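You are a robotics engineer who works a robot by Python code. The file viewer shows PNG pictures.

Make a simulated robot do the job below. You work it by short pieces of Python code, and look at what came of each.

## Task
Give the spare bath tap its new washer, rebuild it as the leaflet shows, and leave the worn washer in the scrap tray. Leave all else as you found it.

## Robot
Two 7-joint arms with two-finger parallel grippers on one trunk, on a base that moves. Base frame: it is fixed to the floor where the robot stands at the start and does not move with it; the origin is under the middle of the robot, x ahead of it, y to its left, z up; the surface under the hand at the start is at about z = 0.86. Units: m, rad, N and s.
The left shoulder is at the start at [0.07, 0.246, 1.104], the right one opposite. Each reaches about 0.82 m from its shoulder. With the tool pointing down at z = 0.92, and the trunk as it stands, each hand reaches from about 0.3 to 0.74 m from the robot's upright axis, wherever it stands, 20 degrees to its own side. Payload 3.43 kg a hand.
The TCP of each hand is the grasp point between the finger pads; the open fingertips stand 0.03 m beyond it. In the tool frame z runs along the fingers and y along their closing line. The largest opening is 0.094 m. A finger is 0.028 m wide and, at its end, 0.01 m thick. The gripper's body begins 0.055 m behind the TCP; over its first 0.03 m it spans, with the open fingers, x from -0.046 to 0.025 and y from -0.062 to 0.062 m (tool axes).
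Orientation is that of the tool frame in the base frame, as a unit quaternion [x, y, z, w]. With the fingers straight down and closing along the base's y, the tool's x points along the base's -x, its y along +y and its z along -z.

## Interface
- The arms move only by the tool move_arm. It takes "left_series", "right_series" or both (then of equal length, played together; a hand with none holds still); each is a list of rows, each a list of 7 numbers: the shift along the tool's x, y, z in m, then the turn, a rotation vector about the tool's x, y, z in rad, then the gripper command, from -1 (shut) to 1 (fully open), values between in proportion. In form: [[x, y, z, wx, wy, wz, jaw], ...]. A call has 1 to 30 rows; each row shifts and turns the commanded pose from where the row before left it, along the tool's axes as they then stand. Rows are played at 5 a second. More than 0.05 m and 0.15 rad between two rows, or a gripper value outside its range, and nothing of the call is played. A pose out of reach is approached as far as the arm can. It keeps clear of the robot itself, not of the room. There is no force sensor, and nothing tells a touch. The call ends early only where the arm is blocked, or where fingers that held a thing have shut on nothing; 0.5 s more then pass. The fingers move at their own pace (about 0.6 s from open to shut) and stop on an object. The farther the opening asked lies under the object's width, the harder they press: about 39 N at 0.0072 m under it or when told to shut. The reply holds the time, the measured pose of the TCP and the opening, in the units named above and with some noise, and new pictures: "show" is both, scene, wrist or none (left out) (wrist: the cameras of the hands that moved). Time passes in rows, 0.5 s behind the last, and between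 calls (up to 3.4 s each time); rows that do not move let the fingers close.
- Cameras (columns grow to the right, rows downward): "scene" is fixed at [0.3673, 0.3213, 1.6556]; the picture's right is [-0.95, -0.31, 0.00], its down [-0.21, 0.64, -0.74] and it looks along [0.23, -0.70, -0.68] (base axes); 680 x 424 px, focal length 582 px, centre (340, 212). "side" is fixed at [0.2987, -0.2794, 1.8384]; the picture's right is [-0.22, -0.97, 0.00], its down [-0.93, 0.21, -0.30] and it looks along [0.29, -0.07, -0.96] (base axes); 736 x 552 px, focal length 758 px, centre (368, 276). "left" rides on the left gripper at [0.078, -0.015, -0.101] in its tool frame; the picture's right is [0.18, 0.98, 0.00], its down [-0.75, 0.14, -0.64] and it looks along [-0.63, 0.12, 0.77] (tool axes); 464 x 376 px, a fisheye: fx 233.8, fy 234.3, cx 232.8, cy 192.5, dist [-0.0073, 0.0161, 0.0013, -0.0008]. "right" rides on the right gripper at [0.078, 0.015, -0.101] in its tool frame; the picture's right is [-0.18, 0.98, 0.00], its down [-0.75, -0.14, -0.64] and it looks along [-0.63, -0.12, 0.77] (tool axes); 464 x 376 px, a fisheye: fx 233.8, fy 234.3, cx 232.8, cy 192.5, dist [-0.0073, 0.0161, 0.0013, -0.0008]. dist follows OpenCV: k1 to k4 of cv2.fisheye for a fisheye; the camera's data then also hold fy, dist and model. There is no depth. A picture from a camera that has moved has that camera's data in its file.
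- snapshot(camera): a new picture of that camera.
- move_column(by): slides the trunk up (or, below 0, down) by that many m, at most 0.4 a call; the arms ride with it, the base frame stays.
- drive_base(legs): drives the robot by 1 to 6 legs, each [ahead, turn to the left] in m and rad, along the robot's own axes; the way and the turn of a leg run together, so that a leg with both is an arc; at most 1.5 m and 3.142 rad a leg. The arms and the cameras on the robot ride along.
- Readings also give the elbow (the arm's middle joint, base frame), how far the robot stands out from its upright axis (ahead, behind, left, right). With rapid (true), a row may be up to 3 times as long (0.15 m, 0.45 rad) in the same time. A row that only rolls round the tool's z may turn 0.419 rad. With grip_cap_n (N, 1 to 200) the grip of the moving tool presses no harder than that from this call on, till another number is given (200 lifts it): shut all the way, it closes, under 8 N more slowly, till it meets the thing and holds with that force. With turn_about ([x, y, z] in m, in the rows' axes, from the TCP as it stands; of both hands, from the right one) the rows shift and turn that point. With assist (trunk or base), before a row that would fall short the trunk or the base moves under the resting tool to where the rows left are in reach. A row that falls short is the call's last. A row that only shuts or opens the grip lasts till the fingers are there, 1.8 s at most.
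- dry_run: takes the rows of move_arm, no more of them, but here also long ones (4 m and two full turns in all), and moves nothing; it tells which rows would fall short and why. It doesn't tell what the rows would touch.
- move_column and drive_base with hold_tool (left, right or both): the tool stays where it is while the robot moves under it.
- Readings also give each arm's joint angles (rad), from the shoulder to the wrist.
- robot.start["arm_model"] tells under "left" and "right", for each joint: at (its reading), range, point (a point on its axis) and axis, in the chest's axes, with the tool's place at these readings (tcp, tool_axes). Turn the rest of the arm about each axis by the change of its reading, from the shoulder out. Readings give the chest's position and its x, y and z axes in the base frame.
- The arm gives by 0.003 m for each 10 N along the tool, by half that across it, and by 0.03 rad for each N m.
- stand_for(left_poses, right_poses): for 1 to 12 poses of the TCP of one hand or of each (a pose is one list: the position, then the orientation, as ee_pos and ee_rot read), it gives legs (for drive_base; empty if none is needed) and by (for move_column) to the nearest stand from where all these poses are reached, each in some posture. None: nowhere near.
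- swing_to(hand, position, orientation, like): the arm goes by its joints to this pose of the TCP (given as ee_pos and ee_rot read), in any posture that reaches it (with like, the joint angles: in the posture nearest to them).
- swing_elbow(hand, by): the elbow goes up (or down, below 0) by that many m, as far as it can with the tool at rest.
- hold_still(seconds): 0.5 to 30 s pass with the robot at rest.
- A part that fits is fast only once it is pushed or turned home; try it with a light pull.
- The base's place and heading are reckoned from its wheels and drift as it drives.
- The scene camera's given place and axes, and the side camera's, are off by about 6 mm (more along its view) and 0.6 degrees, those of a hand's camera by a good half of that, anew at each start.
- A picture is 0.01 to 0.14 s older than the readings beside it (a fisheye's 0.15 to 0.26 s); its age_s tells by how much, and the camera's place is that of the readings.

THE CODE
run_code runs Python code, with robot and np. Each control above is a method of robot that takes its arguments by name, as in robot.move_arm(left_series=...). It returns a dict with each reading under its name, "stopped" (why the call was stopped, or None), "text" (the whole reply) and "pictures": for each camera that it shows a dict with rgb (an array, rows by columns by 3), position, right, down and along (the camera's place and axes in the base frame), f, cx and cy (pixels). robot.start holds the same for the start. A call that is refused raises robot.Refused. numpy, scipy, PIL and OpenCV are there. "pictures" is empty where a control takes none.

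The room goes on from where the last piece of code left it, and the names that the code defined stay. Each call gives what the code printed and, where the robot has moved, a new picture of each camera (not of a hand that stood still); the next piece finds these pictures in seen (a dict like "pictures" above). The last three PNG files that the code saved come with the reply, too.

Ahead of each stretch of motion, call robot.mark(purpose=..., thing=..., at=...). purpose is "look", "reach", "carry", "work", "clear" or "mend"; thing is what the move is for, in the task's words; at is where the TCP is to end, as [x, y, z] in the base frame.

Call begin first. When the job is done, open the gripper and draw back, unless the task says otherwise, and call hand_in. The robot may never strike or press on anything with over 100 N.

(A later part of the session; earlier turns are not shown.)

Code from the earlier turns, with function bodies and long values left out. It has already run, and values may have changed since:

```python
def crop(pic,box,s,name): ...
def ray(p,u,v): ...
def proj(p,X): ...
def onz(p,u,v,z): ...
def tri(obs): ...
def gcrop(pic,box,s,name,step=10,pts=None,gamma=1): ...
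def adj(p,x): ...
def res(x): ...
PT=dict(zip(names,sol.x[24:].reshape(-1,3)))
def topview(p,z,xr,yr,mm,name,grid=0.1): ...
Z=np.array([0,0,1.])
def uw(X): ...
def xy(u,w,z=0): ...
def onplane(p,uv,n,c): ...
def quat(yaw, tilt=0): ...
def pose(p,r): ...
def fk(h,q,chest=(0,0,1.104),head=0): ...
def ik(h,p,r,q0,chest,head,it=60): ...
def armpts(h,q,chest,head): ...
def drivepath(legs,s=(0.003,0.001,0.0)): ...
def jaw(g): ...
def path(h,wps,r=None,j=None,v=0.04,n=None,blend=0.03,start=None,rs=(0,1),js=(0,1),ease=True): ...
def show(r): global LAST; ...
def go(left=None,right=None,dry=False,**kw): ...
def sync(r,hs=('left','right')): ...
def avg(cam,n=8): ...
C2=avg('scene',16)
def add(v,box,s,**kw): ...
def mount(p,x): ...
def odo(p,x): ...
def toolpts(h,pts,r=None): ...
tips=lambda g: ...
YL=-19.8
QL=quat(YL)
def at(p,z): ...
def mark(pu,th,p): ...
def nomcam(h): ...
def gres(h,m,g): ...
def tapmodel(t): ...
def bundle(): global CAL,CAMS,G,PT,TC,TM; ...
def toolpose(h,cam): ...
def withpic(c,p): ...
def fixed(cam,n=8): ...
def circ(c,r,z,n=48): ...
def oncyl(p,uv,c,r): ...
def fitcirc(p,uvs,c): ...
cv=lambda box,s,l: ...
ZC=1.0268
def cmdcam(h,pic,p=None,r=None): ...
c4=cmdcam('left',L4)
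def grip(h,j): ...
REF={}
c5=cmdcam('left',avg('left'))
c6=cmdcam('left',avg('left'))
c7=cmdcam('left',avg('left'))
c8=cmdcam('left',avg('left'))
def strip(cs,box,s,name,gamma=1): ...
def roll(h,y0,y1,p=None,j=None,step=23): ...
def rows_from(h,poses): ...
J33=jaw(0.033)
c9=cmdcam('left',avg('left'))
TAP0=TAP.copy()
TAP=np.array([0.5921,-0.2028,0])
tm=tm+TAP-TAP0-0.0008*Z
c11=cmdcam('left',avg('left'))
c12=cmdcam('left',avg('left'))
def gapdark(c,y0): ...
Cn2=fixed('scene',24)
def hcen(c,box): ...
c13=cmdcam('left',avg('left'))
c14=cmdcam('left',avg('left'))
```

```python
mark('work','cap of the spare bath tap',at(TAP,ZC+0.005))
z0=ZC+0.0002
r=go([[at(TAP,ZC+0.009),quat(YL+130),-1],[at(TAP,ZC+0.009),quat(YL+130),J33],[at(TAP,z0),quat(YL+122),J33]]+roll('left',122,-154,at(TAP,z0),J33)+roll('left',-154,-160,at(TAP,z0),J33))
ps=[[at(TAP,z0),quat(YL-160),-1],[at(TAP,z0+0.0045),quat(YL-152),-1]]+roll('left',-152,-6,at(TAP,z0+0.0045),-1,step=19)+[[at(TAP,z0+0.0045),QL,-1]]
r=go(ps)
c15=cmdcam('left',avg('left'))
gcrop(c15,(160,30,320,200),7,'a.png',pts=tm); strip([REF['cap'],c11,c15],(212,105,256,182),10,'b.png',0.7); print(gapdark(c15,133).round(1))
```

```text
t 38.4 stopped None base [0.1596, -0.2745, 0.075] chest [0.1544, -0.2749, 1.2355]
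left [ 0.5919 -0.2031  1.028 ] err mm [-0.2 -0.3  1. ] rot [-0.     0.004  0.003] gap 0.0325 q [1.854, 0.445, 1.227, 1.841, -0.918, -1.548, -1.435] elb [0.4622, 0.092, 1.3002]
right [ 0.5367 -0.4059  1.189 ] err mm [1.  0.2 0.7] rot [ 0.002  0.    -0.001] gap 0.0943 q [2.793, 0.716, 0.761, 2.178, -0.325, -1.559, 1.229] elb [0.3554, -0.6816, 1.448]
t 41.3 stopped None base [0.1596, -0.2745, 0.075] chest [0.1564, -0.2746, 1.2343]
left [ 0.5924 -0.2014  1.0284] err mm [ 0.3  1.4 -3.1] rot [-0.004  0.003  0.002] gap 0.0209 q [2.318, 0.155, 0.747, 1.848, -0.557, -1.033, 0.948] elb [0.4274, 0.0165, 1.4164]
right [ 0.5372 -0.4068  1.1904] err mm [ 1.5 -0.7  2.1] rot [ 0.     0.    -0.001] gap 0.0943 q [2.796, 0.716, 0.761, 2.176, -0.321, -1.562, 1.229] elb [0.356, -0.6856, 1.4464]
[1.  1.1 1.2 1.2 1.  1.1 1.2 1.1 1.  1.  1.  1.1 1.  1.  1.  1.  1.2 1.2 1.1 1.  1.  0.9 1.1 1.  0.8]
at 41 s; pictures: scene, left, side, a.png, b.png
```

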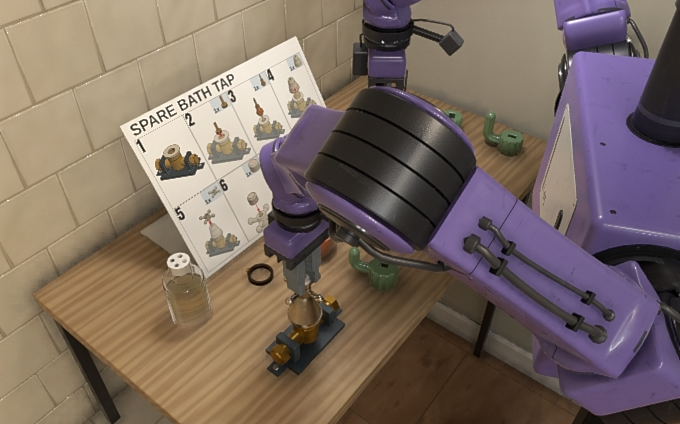

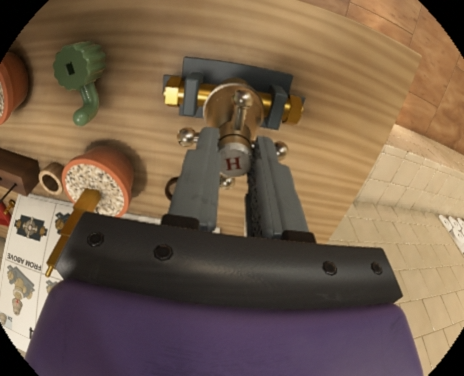

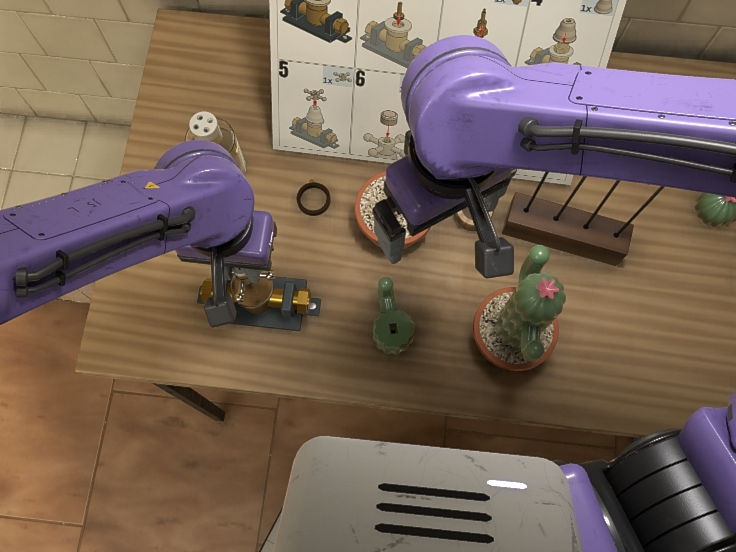

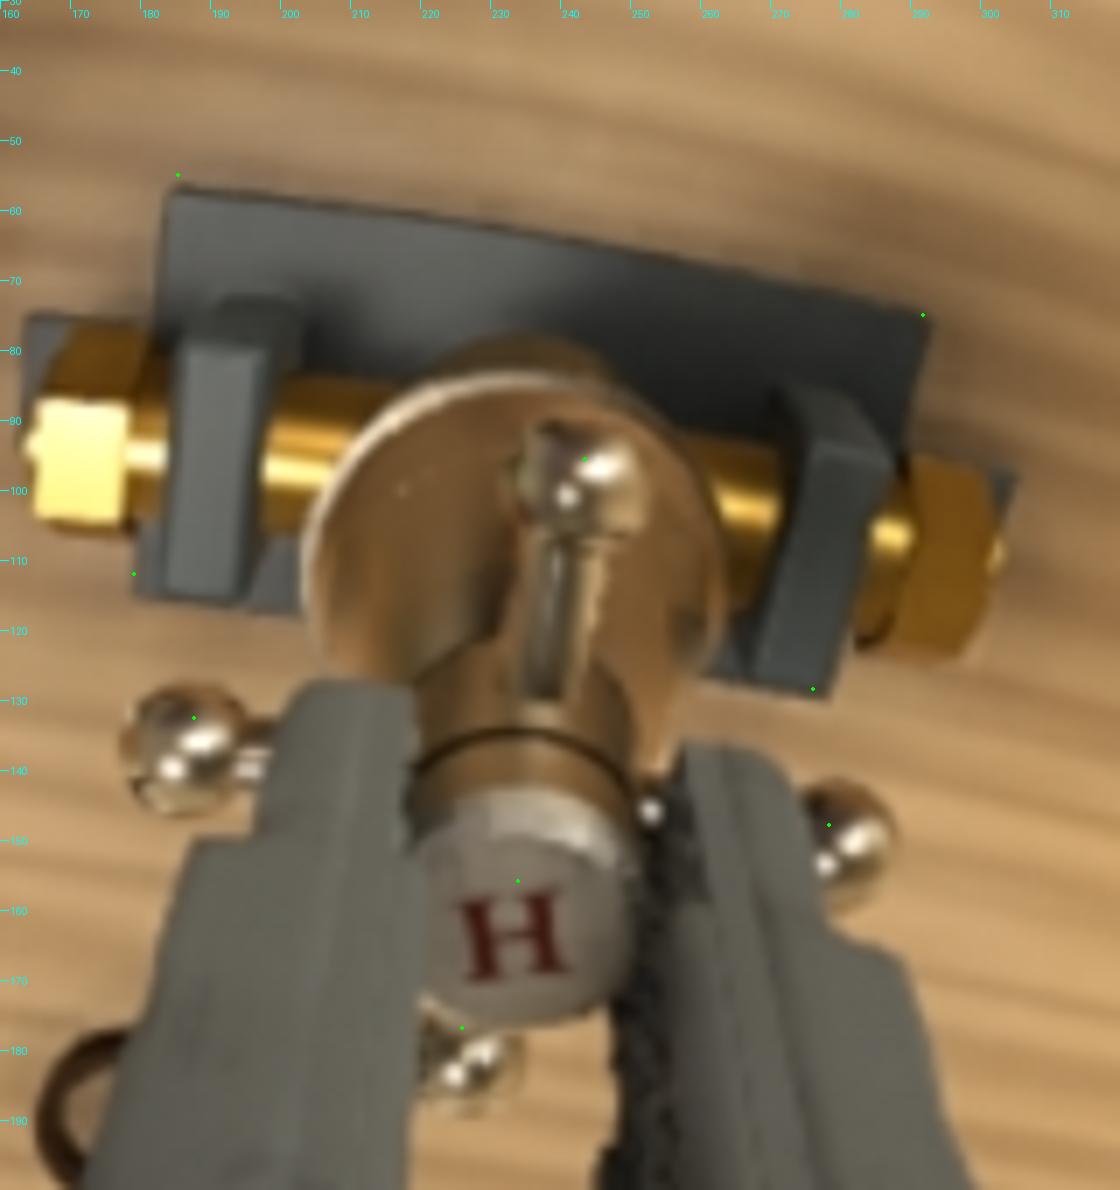

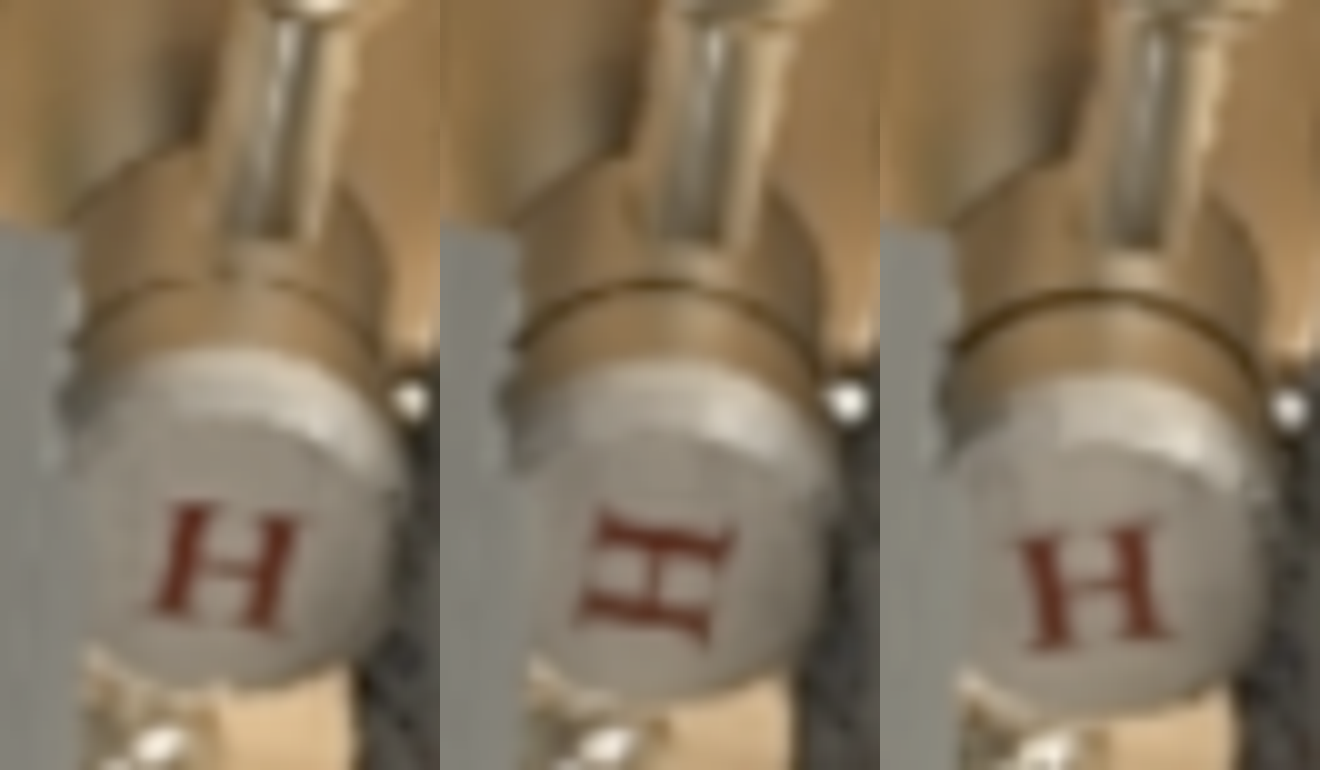

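```python
z1=ZC+0.0055
mark('work','cap of the spare bath tap',at(TAP,z1))
r=go([[at(TAP,z1),quat(YL+8),-1]]+roll('left',8,135,at(TAP,z1),-1,step=20)+roll('left',135,140,at(TAP,z1),-1))
c16=cmdcam('left',avg('left'))
strip([c12,c15,c16],(212,105,256,182),10,'b.png',0.7); strip([C2,Cn2,fixed('scene')],(288,262,318,304),15,'c.png')
```

```text
t 43.5 stopped None base [0.1596, -0.2745, 0.075] chest [0.1564, -0.2746, 1.2344]
left [ 0.5928 -0.2017  1.0289] err mm [ 0.7  1.1 -3.4] rot [-0.002  0.004 -0.001] gap 0.0209 q [2.602, -0.278, 0.429, 1.847, 0.216, -0.81, 2.735] elb [0.3763, -0.1031, 1.4582]
right [ 0.5371 -0.4069  1.1901] err mm [ 1.4 -0.8  1.8] rot [ 0.002  0.002 -0.001] gap 0.0943 q [2.794, 0.716, 0.761, 2.176, -0.321, -1.56, 1.229] elb [0.3563, -0.6816, 1.4448]
at 43 s; pictures: scene, left, side, b.png, c.png
```

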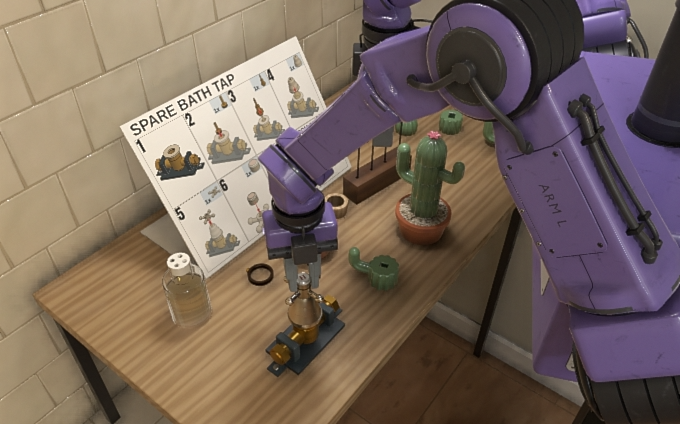

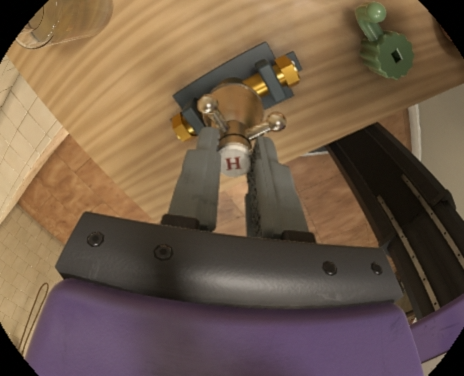

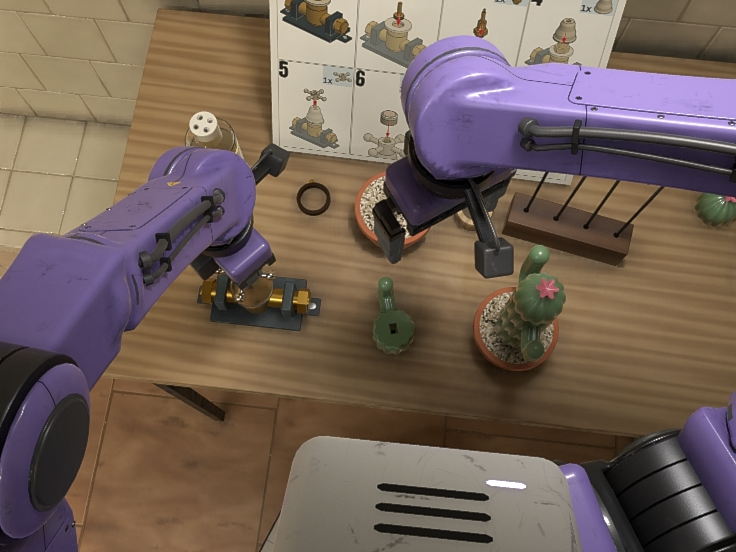

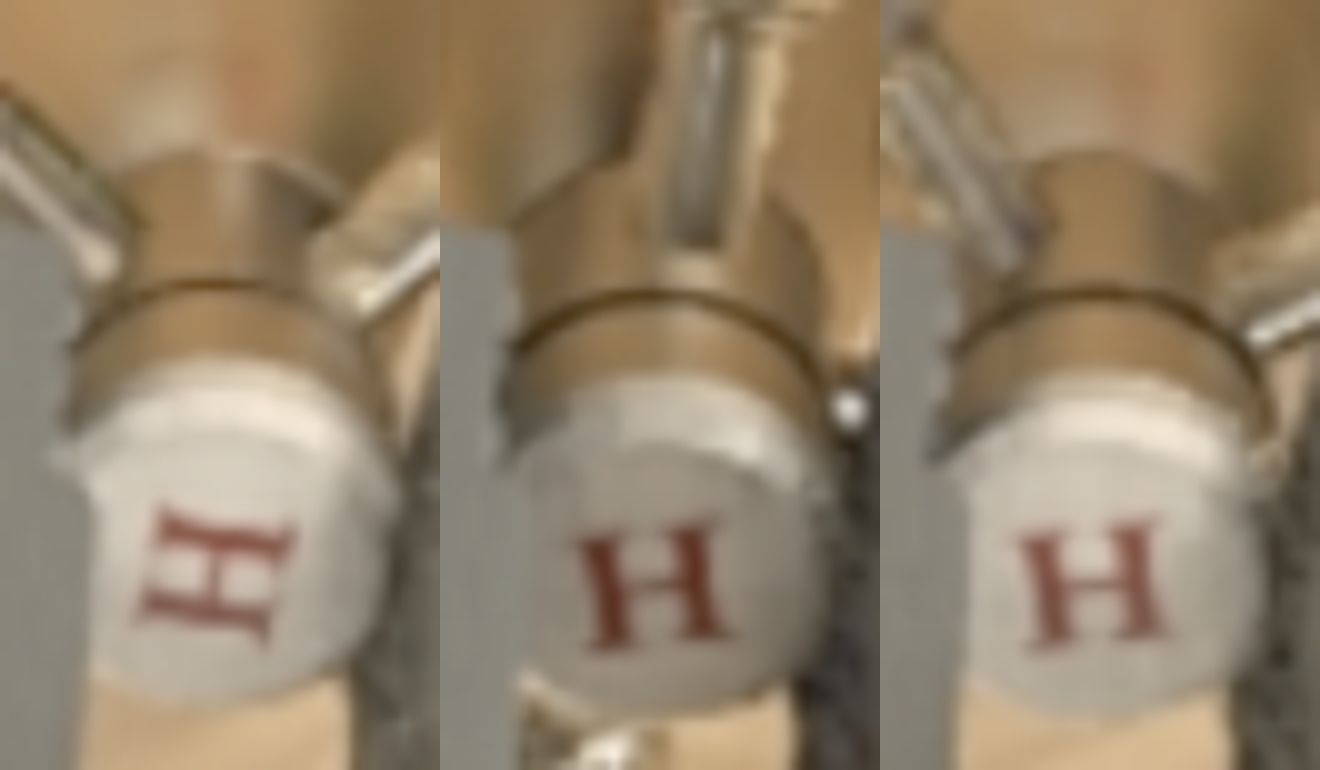

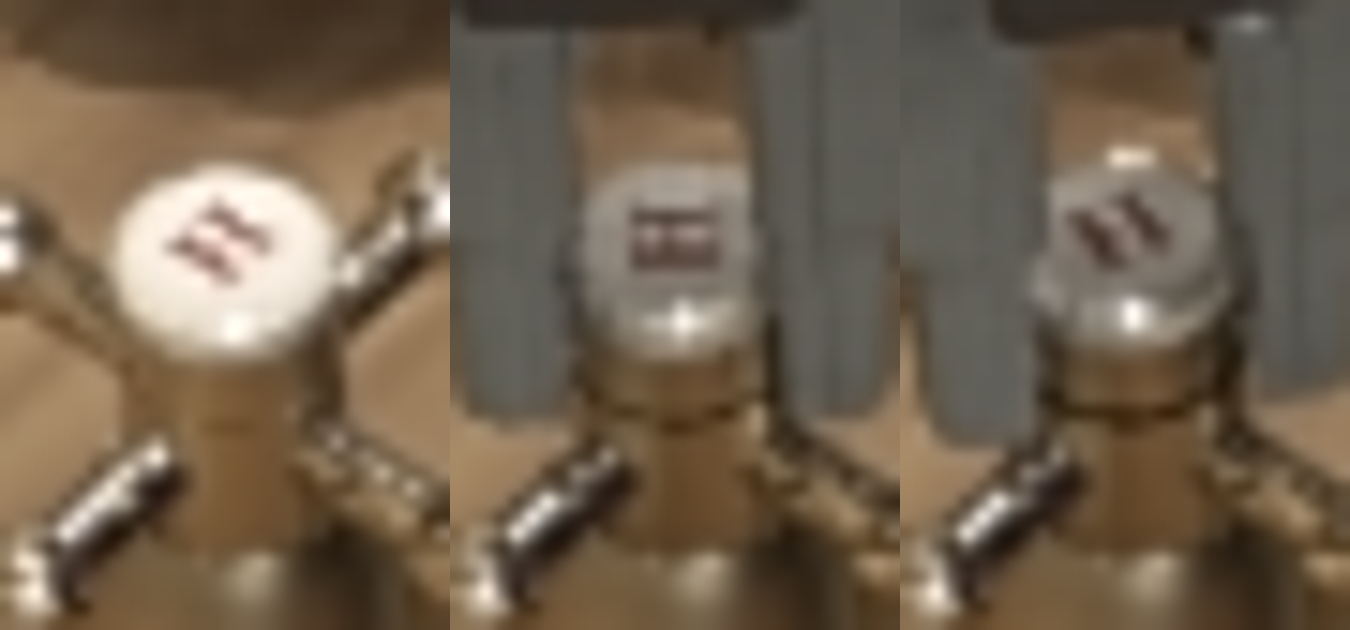

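```python
def regrip_ccw(yfrom,zrel,z0,yto=0,bias=0.005,jo=J33,ylo=-160):
    r=go([[at(TAP,zrel),quat(YL+yfrom),-1],[at(TAP,zrel),quat(YL+yfrom),jo],[at(TAP,z0),quat(YL+yfrom-8),jo]]+roll('left',yfrom-8,ylo+6,at(TAP,z0),jo)+roll('left',ylo+6,ylo,at(TAP,z0),jo))
    if r['stopped']: return r
    return go([[at(TAP,z0),quat(YL+ylo),-1],[at(TAP,z0+bias),quat(YL+ylo+8),-1]]+roll('left',ylo+8,yto-5,at(TAP,z0+bias),-1,step=19)+[[at(TAP,z0+bias),quat(YL+yto),-1]])
mark('work','cap of the spare bath tap',at(TAP,ZC+0.006))
r=regrip_ccw(140,ZC+0.002,ZC+0.001)
c17=cmdcam('left',avg('left'))
strip([c11,c15,c17],(212,105,256,182),10,'b.png',0.7)
```

```text
t 47.5 stopped None base [0.1596, -0.2745, 0.075] chest [0.1548, -0.2759, 1.2346]
left [ 0.5928 -0.2015  1.0284] err mm [0.7 1.3 0.6] rot [ 0.004  0.    -0.003] gap 0.0328 q [1.815, 0.457, 1.269, 1.843, -0.932, -1.595, -1.412] elb [0.4647, 0.0985, 1.2939]
right [ 0.5359 -0.4062  1.1902] err mm [ 0.2 -0.1  1.9] rot [ 0.002  0.    -0.001] gap 0.0943 q [2.794, 0.716, 0.761, 2.178, -0.323, -1.559, 1.229] elb [0.3535, -0.6839, 1.4445]
t 50.5 stopped None base [0.1596, -0.2745, 0.075] chest [0.1566, -0.2753, 1.2357]
left [ 0.5924 -0.2013  1.0289] err mm [ 0.3  1.5 -3.9] rot [-0.003  0.005  0.006] gap 0.0204 q [2.271, 0.202, 0.796, 1.848, -0.62, -1.086, 1.012] elb [0.4338, 0.0326, 1.4049]
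right [ 0.538  -0.4054  1.1897] err mm [2.3 0.7 1.4] rot [-0.     0.002 -0.001] gap 0.0943 q [2.794, 0.716, 0.761, 2.178, -0.323, -1.559, 1.229] elb [0.3535, -0.6839, 1.4445]
at 50 s; pictures: scene, left, side, b.png
```

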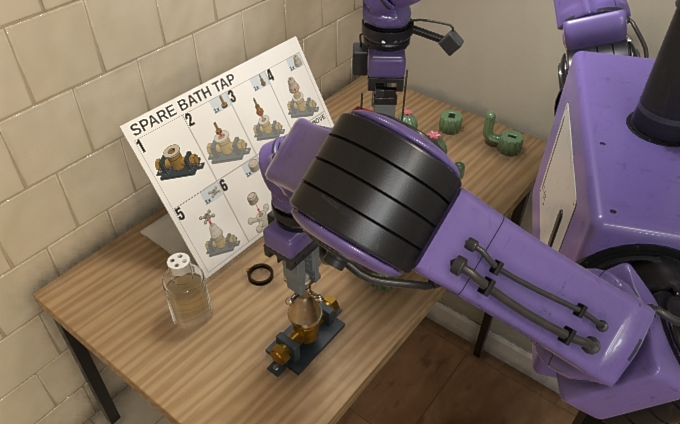

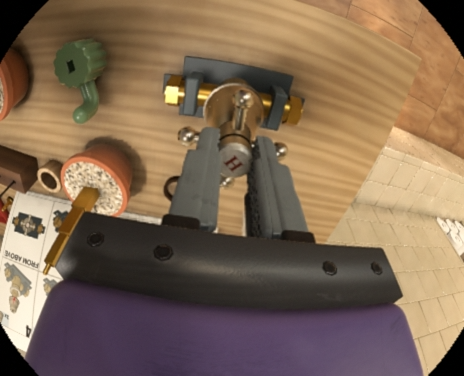

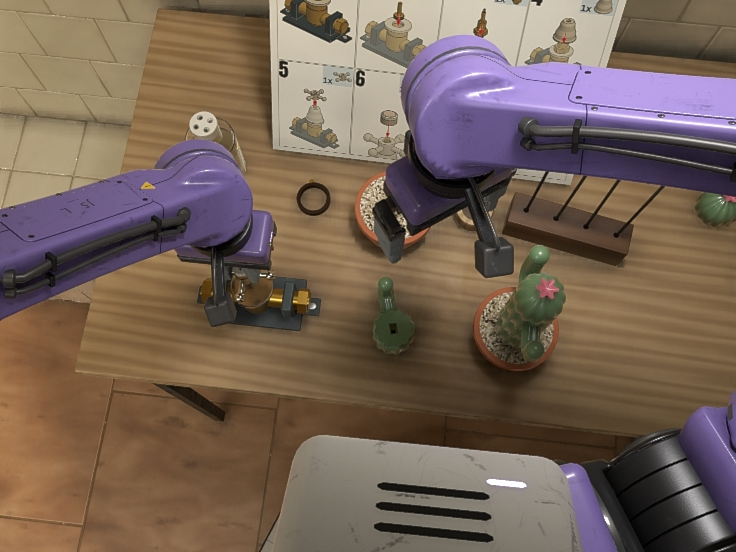

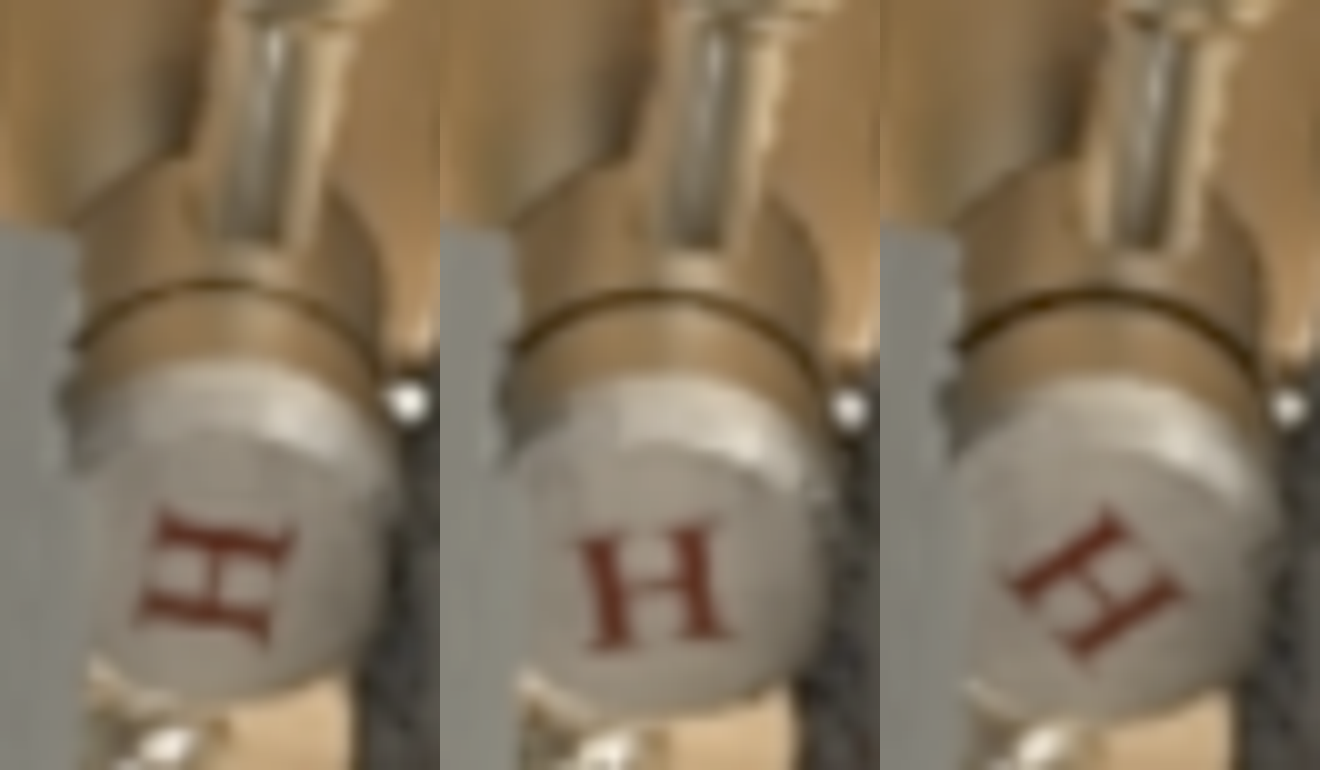

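```python
z1=ZC+0.0065
r=go([[at(TAP,z1),quat(YL+8),-1]]+roll('left',8,135,at(TAP,z1),-1,step=20)+roll('left',135,140,at(TAP,z1),-1))
c18=cmdcam('left',avg('left'))
strip([c16,c17,c18],(212,105,256,182),10,'b.png',0.7); strip([C2,Cn2,fixed('scene')],(288,262,318,304),15,'c.png')
```

```text
t 52.6 stopped None base [0.1596, -0.2745, 0.075] chest [0.1571, -0.275, 1.2354]
left [ 0.5934 -0.2022  1.0296] err mm [ 1.3  0.6 -3.7] rot [-0.002  0.004  0.001] gap 0.0204 q [2.594, -0.258, 0.445, 1.847, 0.171, -0.813, 2.775] elb [0.3786, -0.0985, 1.4565]
right [ 0.5385 -0.405   1.1893] err mm [2.8 1.1 1. ] rot [-0.     0.002 -0.001] gap 0.0943 q [2.794, 0.716, 0.761, 2.178, -0.323, -1.56, 1.229] elb [0.3535, -0.6839, 1.4445]
at 53 s; pictures: scene, left, side, b.png, c.png
```

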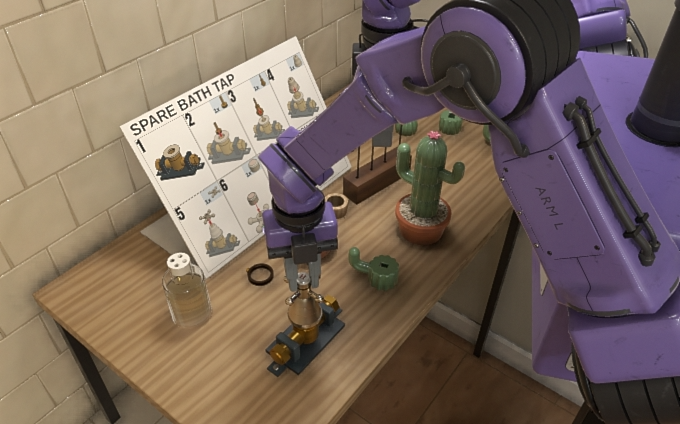

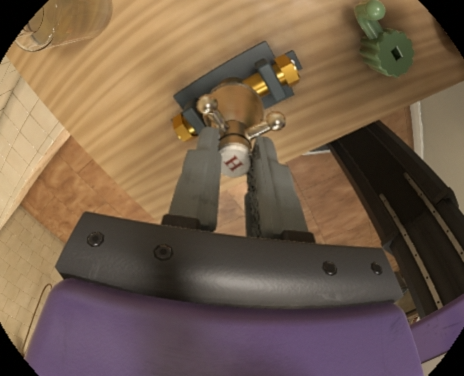

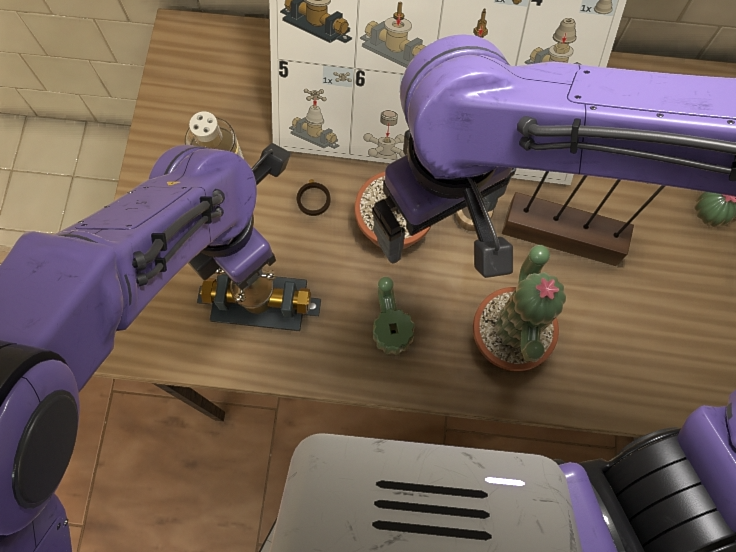

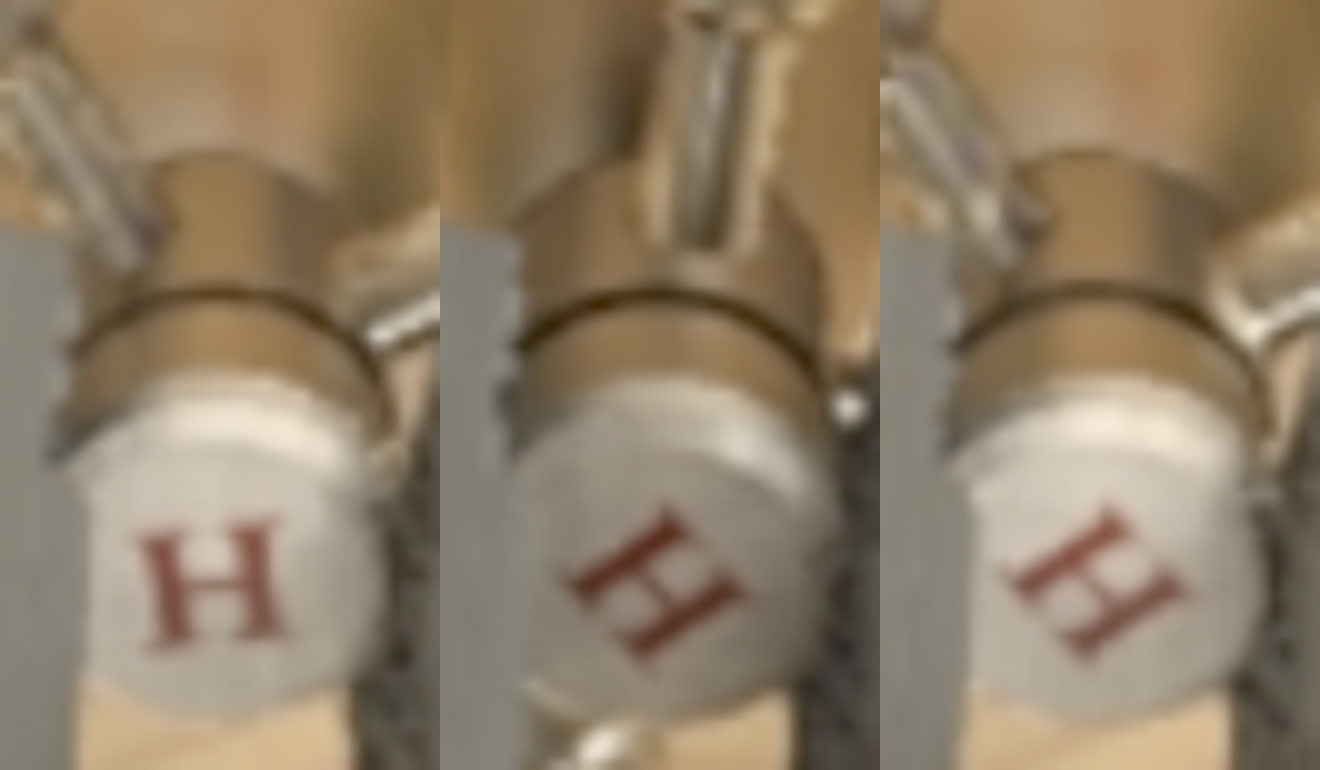

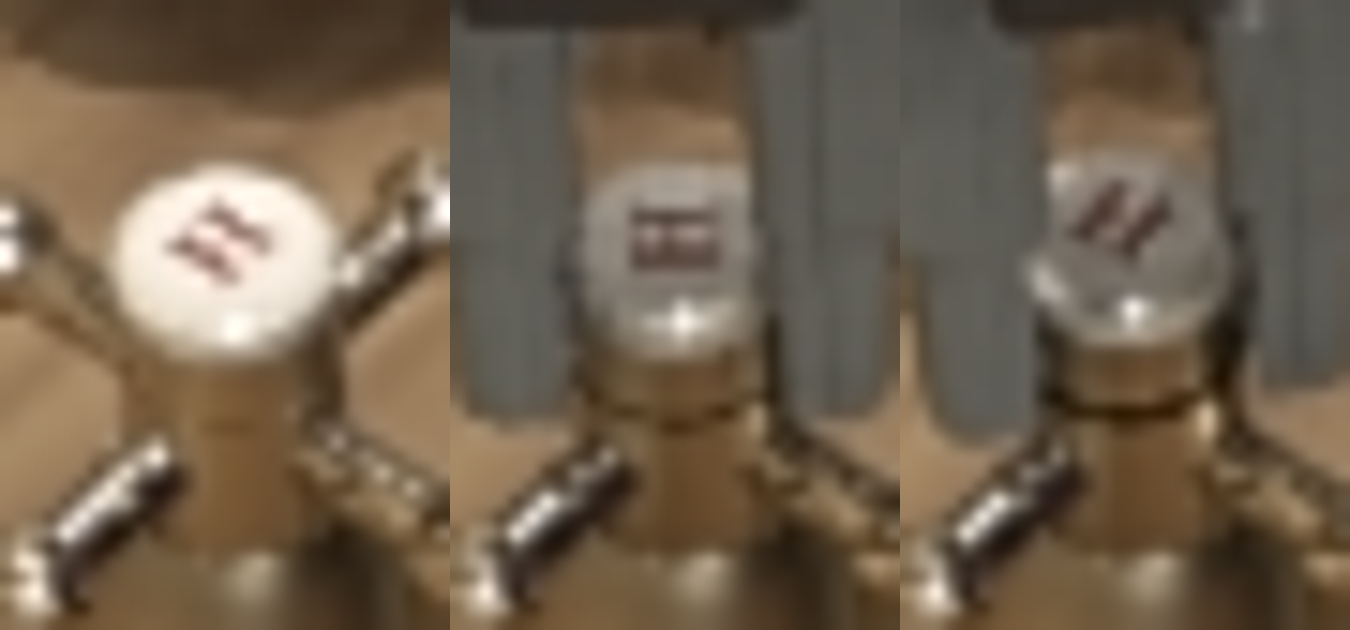

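```python
mark('work','cap of the spare bath tap',at(TAP,ZC+0.0065))
r=regrip_ccw(140,ZC+0.0025,ZC+0.0015)
c19=cmdcam('left',avg('left'))
strip([c15,c17,c19],(212,105,256,182),10,'b.png',0.7)
```

```text
t 56.8 stopped None base [0.1596, -0.2745, 0.075] chest [0.1548, -0.275, 1.2343]
left [ 0.5931 -0.2024  1.0292] err mm [1.  0.4 0.9] rot [ 0.004  0.    -0.003] gap 0.0335 q [1.82, 0.457, 1.272, 1.843, -0.925, -1.597, -1.412] elb [0.4623, 0.0967, 1.2913]
right [ 0.5358 -0.4079  1.1896] err mm [ 0.1 -1.8  1.3] rot [ 0.002  0.    -0.001] gap 0.0943 q [2.796, 0.716, 0.761, 2.175, -0.319, -1.564, 1.229] elb [0.3524, -0.6846, 1.4444]
t 59.7 stopped None base [0.1596, -0.2745, 0.075] chest [0.155, -0.2748, 1.2346]
left [ 0.5926 -0.2027  1.0341] err mm [0.5 0.1 0.8] rot [0.001 0.004 0.002] gap 0.0208 q [2.285, 0.201, 0.796, 1.845, -0.602, -1.098, 1.007] elb [0.4345, 0.0302, 1.4084]
right [ 0.536  -0.4078  1.1893] err mm [ 0.3 -1.7  1. ] rot [ 0.     0.    -0.001] gap 0.0943 q [2.794, 0.716, 0.761, 2.176, -0.323, -1.56, 1.229] elb [0.3535, -0.6829, 1.4463]
at 60 s; pictures: scene, left, side, b.png
```

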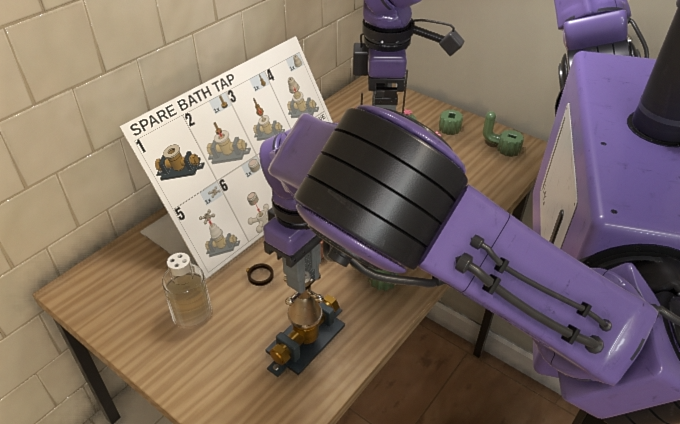

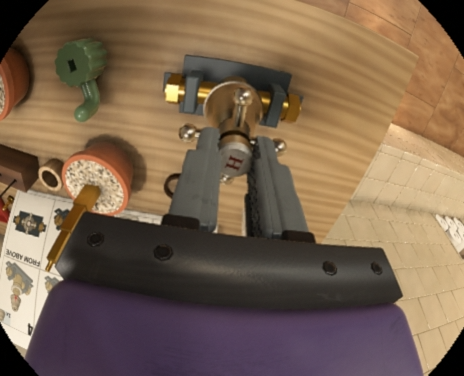

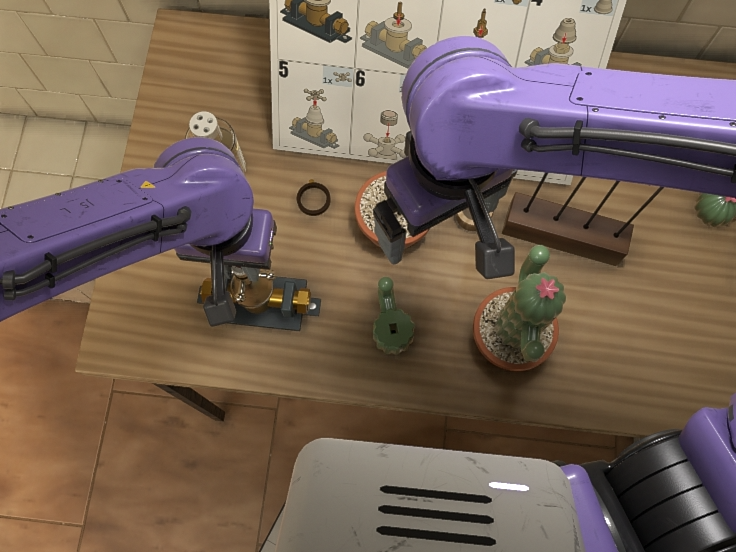

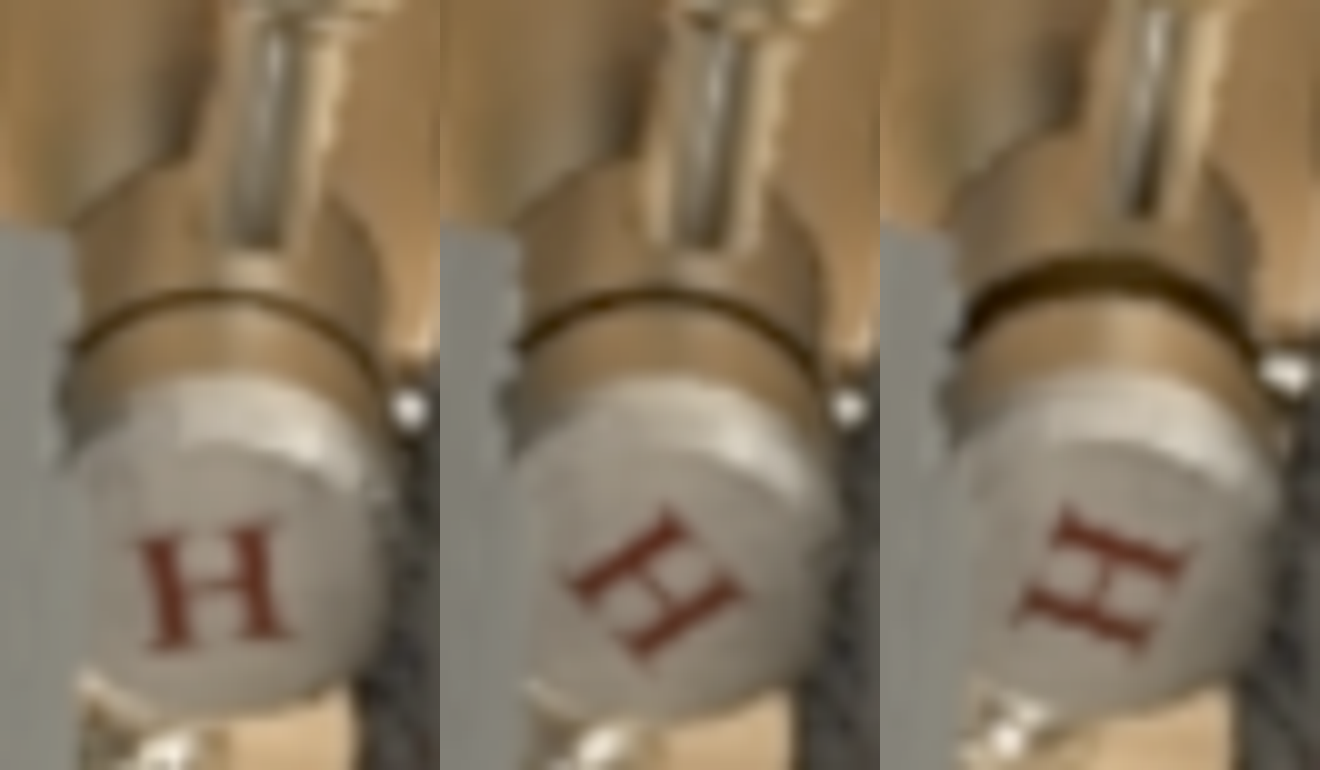

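```python
PCAP=xy(0.56,0.15); PHAN=xy(0.628,0.155); PSHR=xy(0.705,0.155)
mark('carry','cap of the spare bath tap',at(PCAP,0.888))
r=go(path('left',[at(TAP,1.065),at(PCAP,1.05),at(PCAP,0.905)],blend=0.04,v=0.035))
c20=cmdcam('left',avg('left')); C20=fixed('scene'); S20=fixed('side'); R20=withpic(CAMS['R2'],avg('right'))
print(tri([(CAMS['S'],77,371),(CAMS['R2'],419.5,123),(CAMS['L'],206,55),(CAMS['L1'],212,49),(CAMS['L2'],340,22),(CAMS['L3'],406,55)]))
gcrop(c20,(0,0,464,260),3,'a.png',step=20,pts=tm); gcrop(C20,(255,255,355,385),8,'b.png',pts=[PT['pnl'],at(PT['pnl'],0.8565)]); gcrop(R20,(320,105,385,170),12,'c.png')
```

```text
t 62.3 stopped None base [0.1596, -0.2745, 0.075] chest [0.1546, -0.2748, 1.2349]
left [ 0.579  -0.0408  0.9062] err mm [0.8 1.7 1.2] rot [-0.002  0.002 -0.   ] gap 0.0208 q [2.101, 0.546, 0.499, 1.962, -1.107, -0.845, 0.852] elb [0.4263, 0.1279, 1.3424]
right [ 0.5357 -0.4077  1.1895] err mm [ 0.  -1.6  1.2] rot [ 0.     0.    -0.001] gap 0.0943 q [2.794, 0.716, 0.761, 2.178, -0.323, -1.559, 1.229] elb [0.3535, -0.6829, 1.4463]
(array([0.5553, 0.0521, 0.8502]), [0.0032, 0.0011, 0.0031, 0.0013, 0.0039, 0.0013])
at 62 s; pictures: scene, left, side, a.png, b.png, c.png
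```

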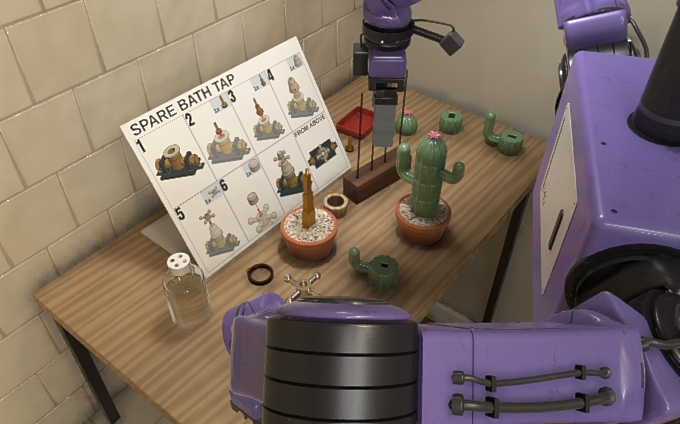

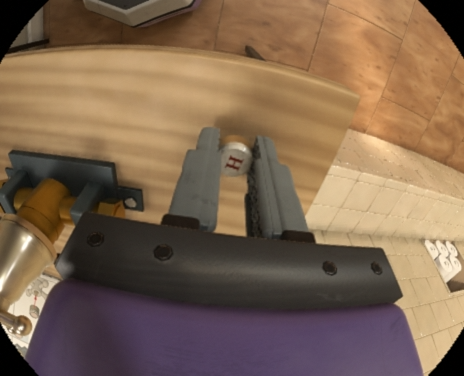

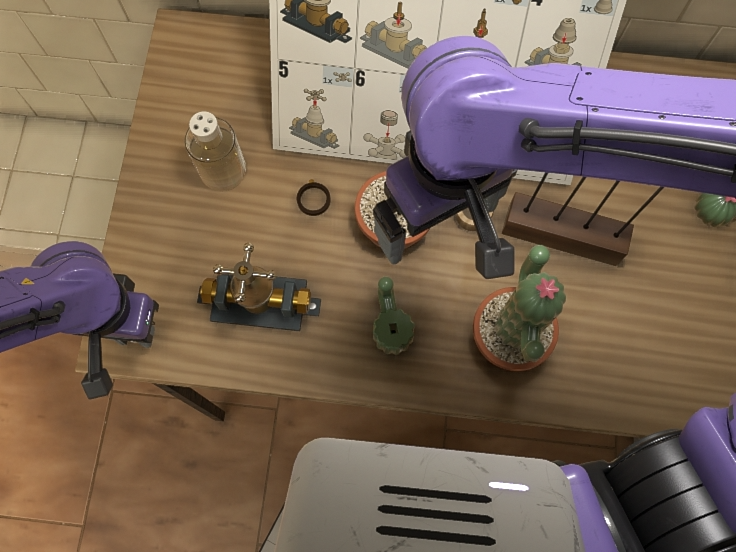

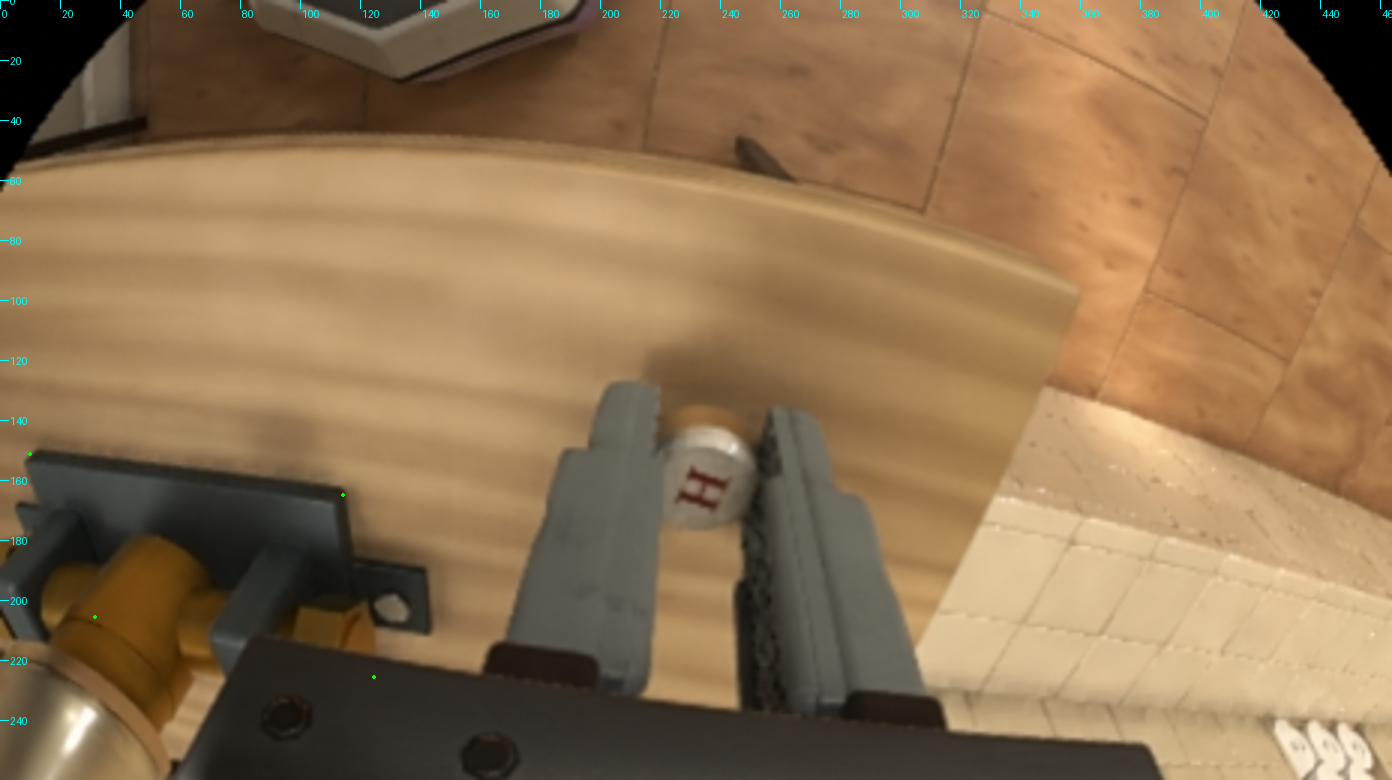

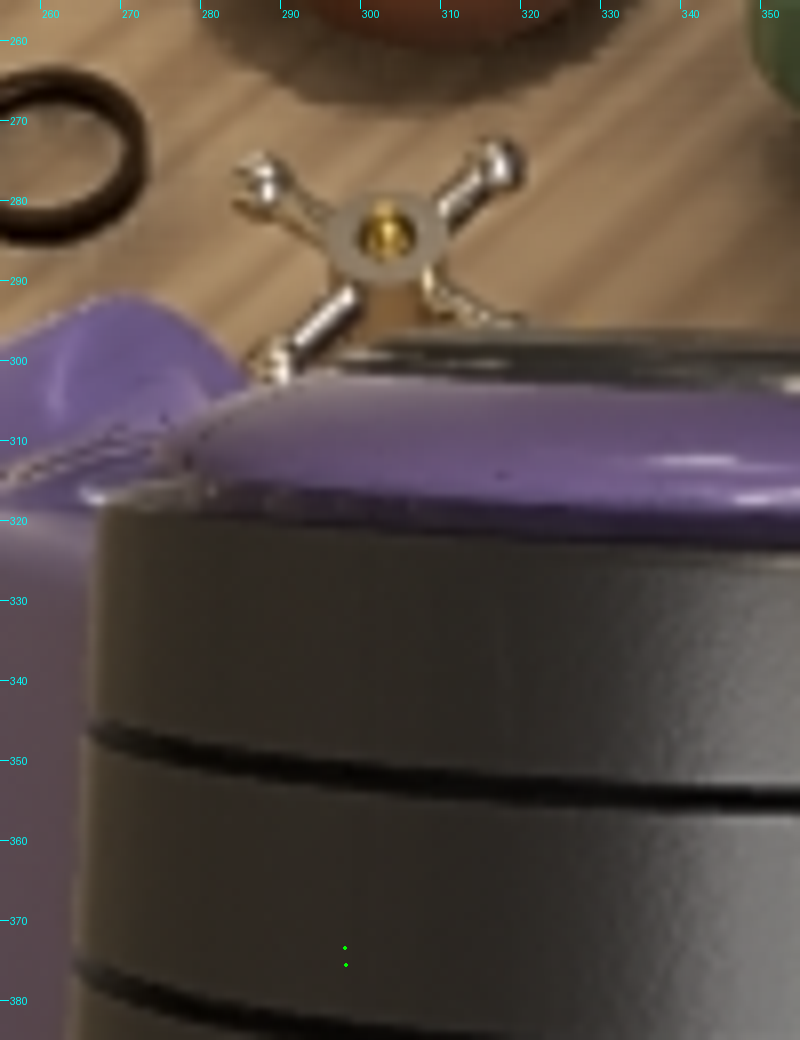

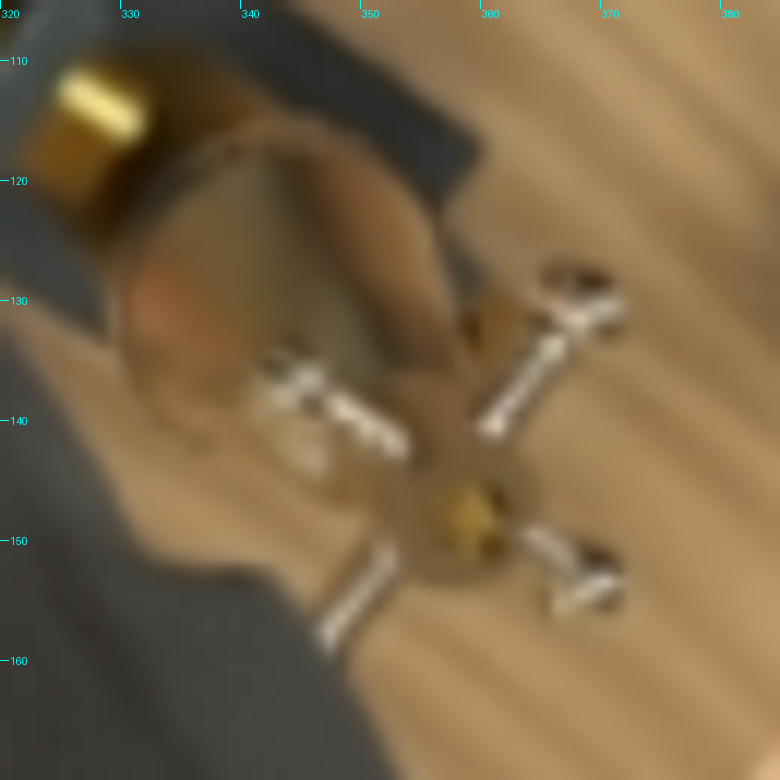

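```python
c4s=adj(c4,np.r_[TAP-TAP0-0.0008*Z,0,0,0])
print(tri([(c4s,419.7,60.2),(c20,360,98.3)]))
gcrop(c20,(0,140,160,260),9,'a.png',pts=np.r_[tm,tm-0.006*Z]); gcrop(CAMS['C'],(260,340,320,385),18,'b.png',pts=[PT['pnl'],at(PT['pnl'],0.8565),PT['pfl'],at(PT['pfl'],0.8565)])
gcrop(c20,(0,200,100,350),7,'c.png',pts=np.r_[circ(TAP,0.0265,0.922),circ(TAP,0.012,0.975)])
```

```text
(array([0.5579, 0.0488, 0.8529]), [0.0003, 0.0003])
at 62 s; pictures: a.png, b.png, c.png
```

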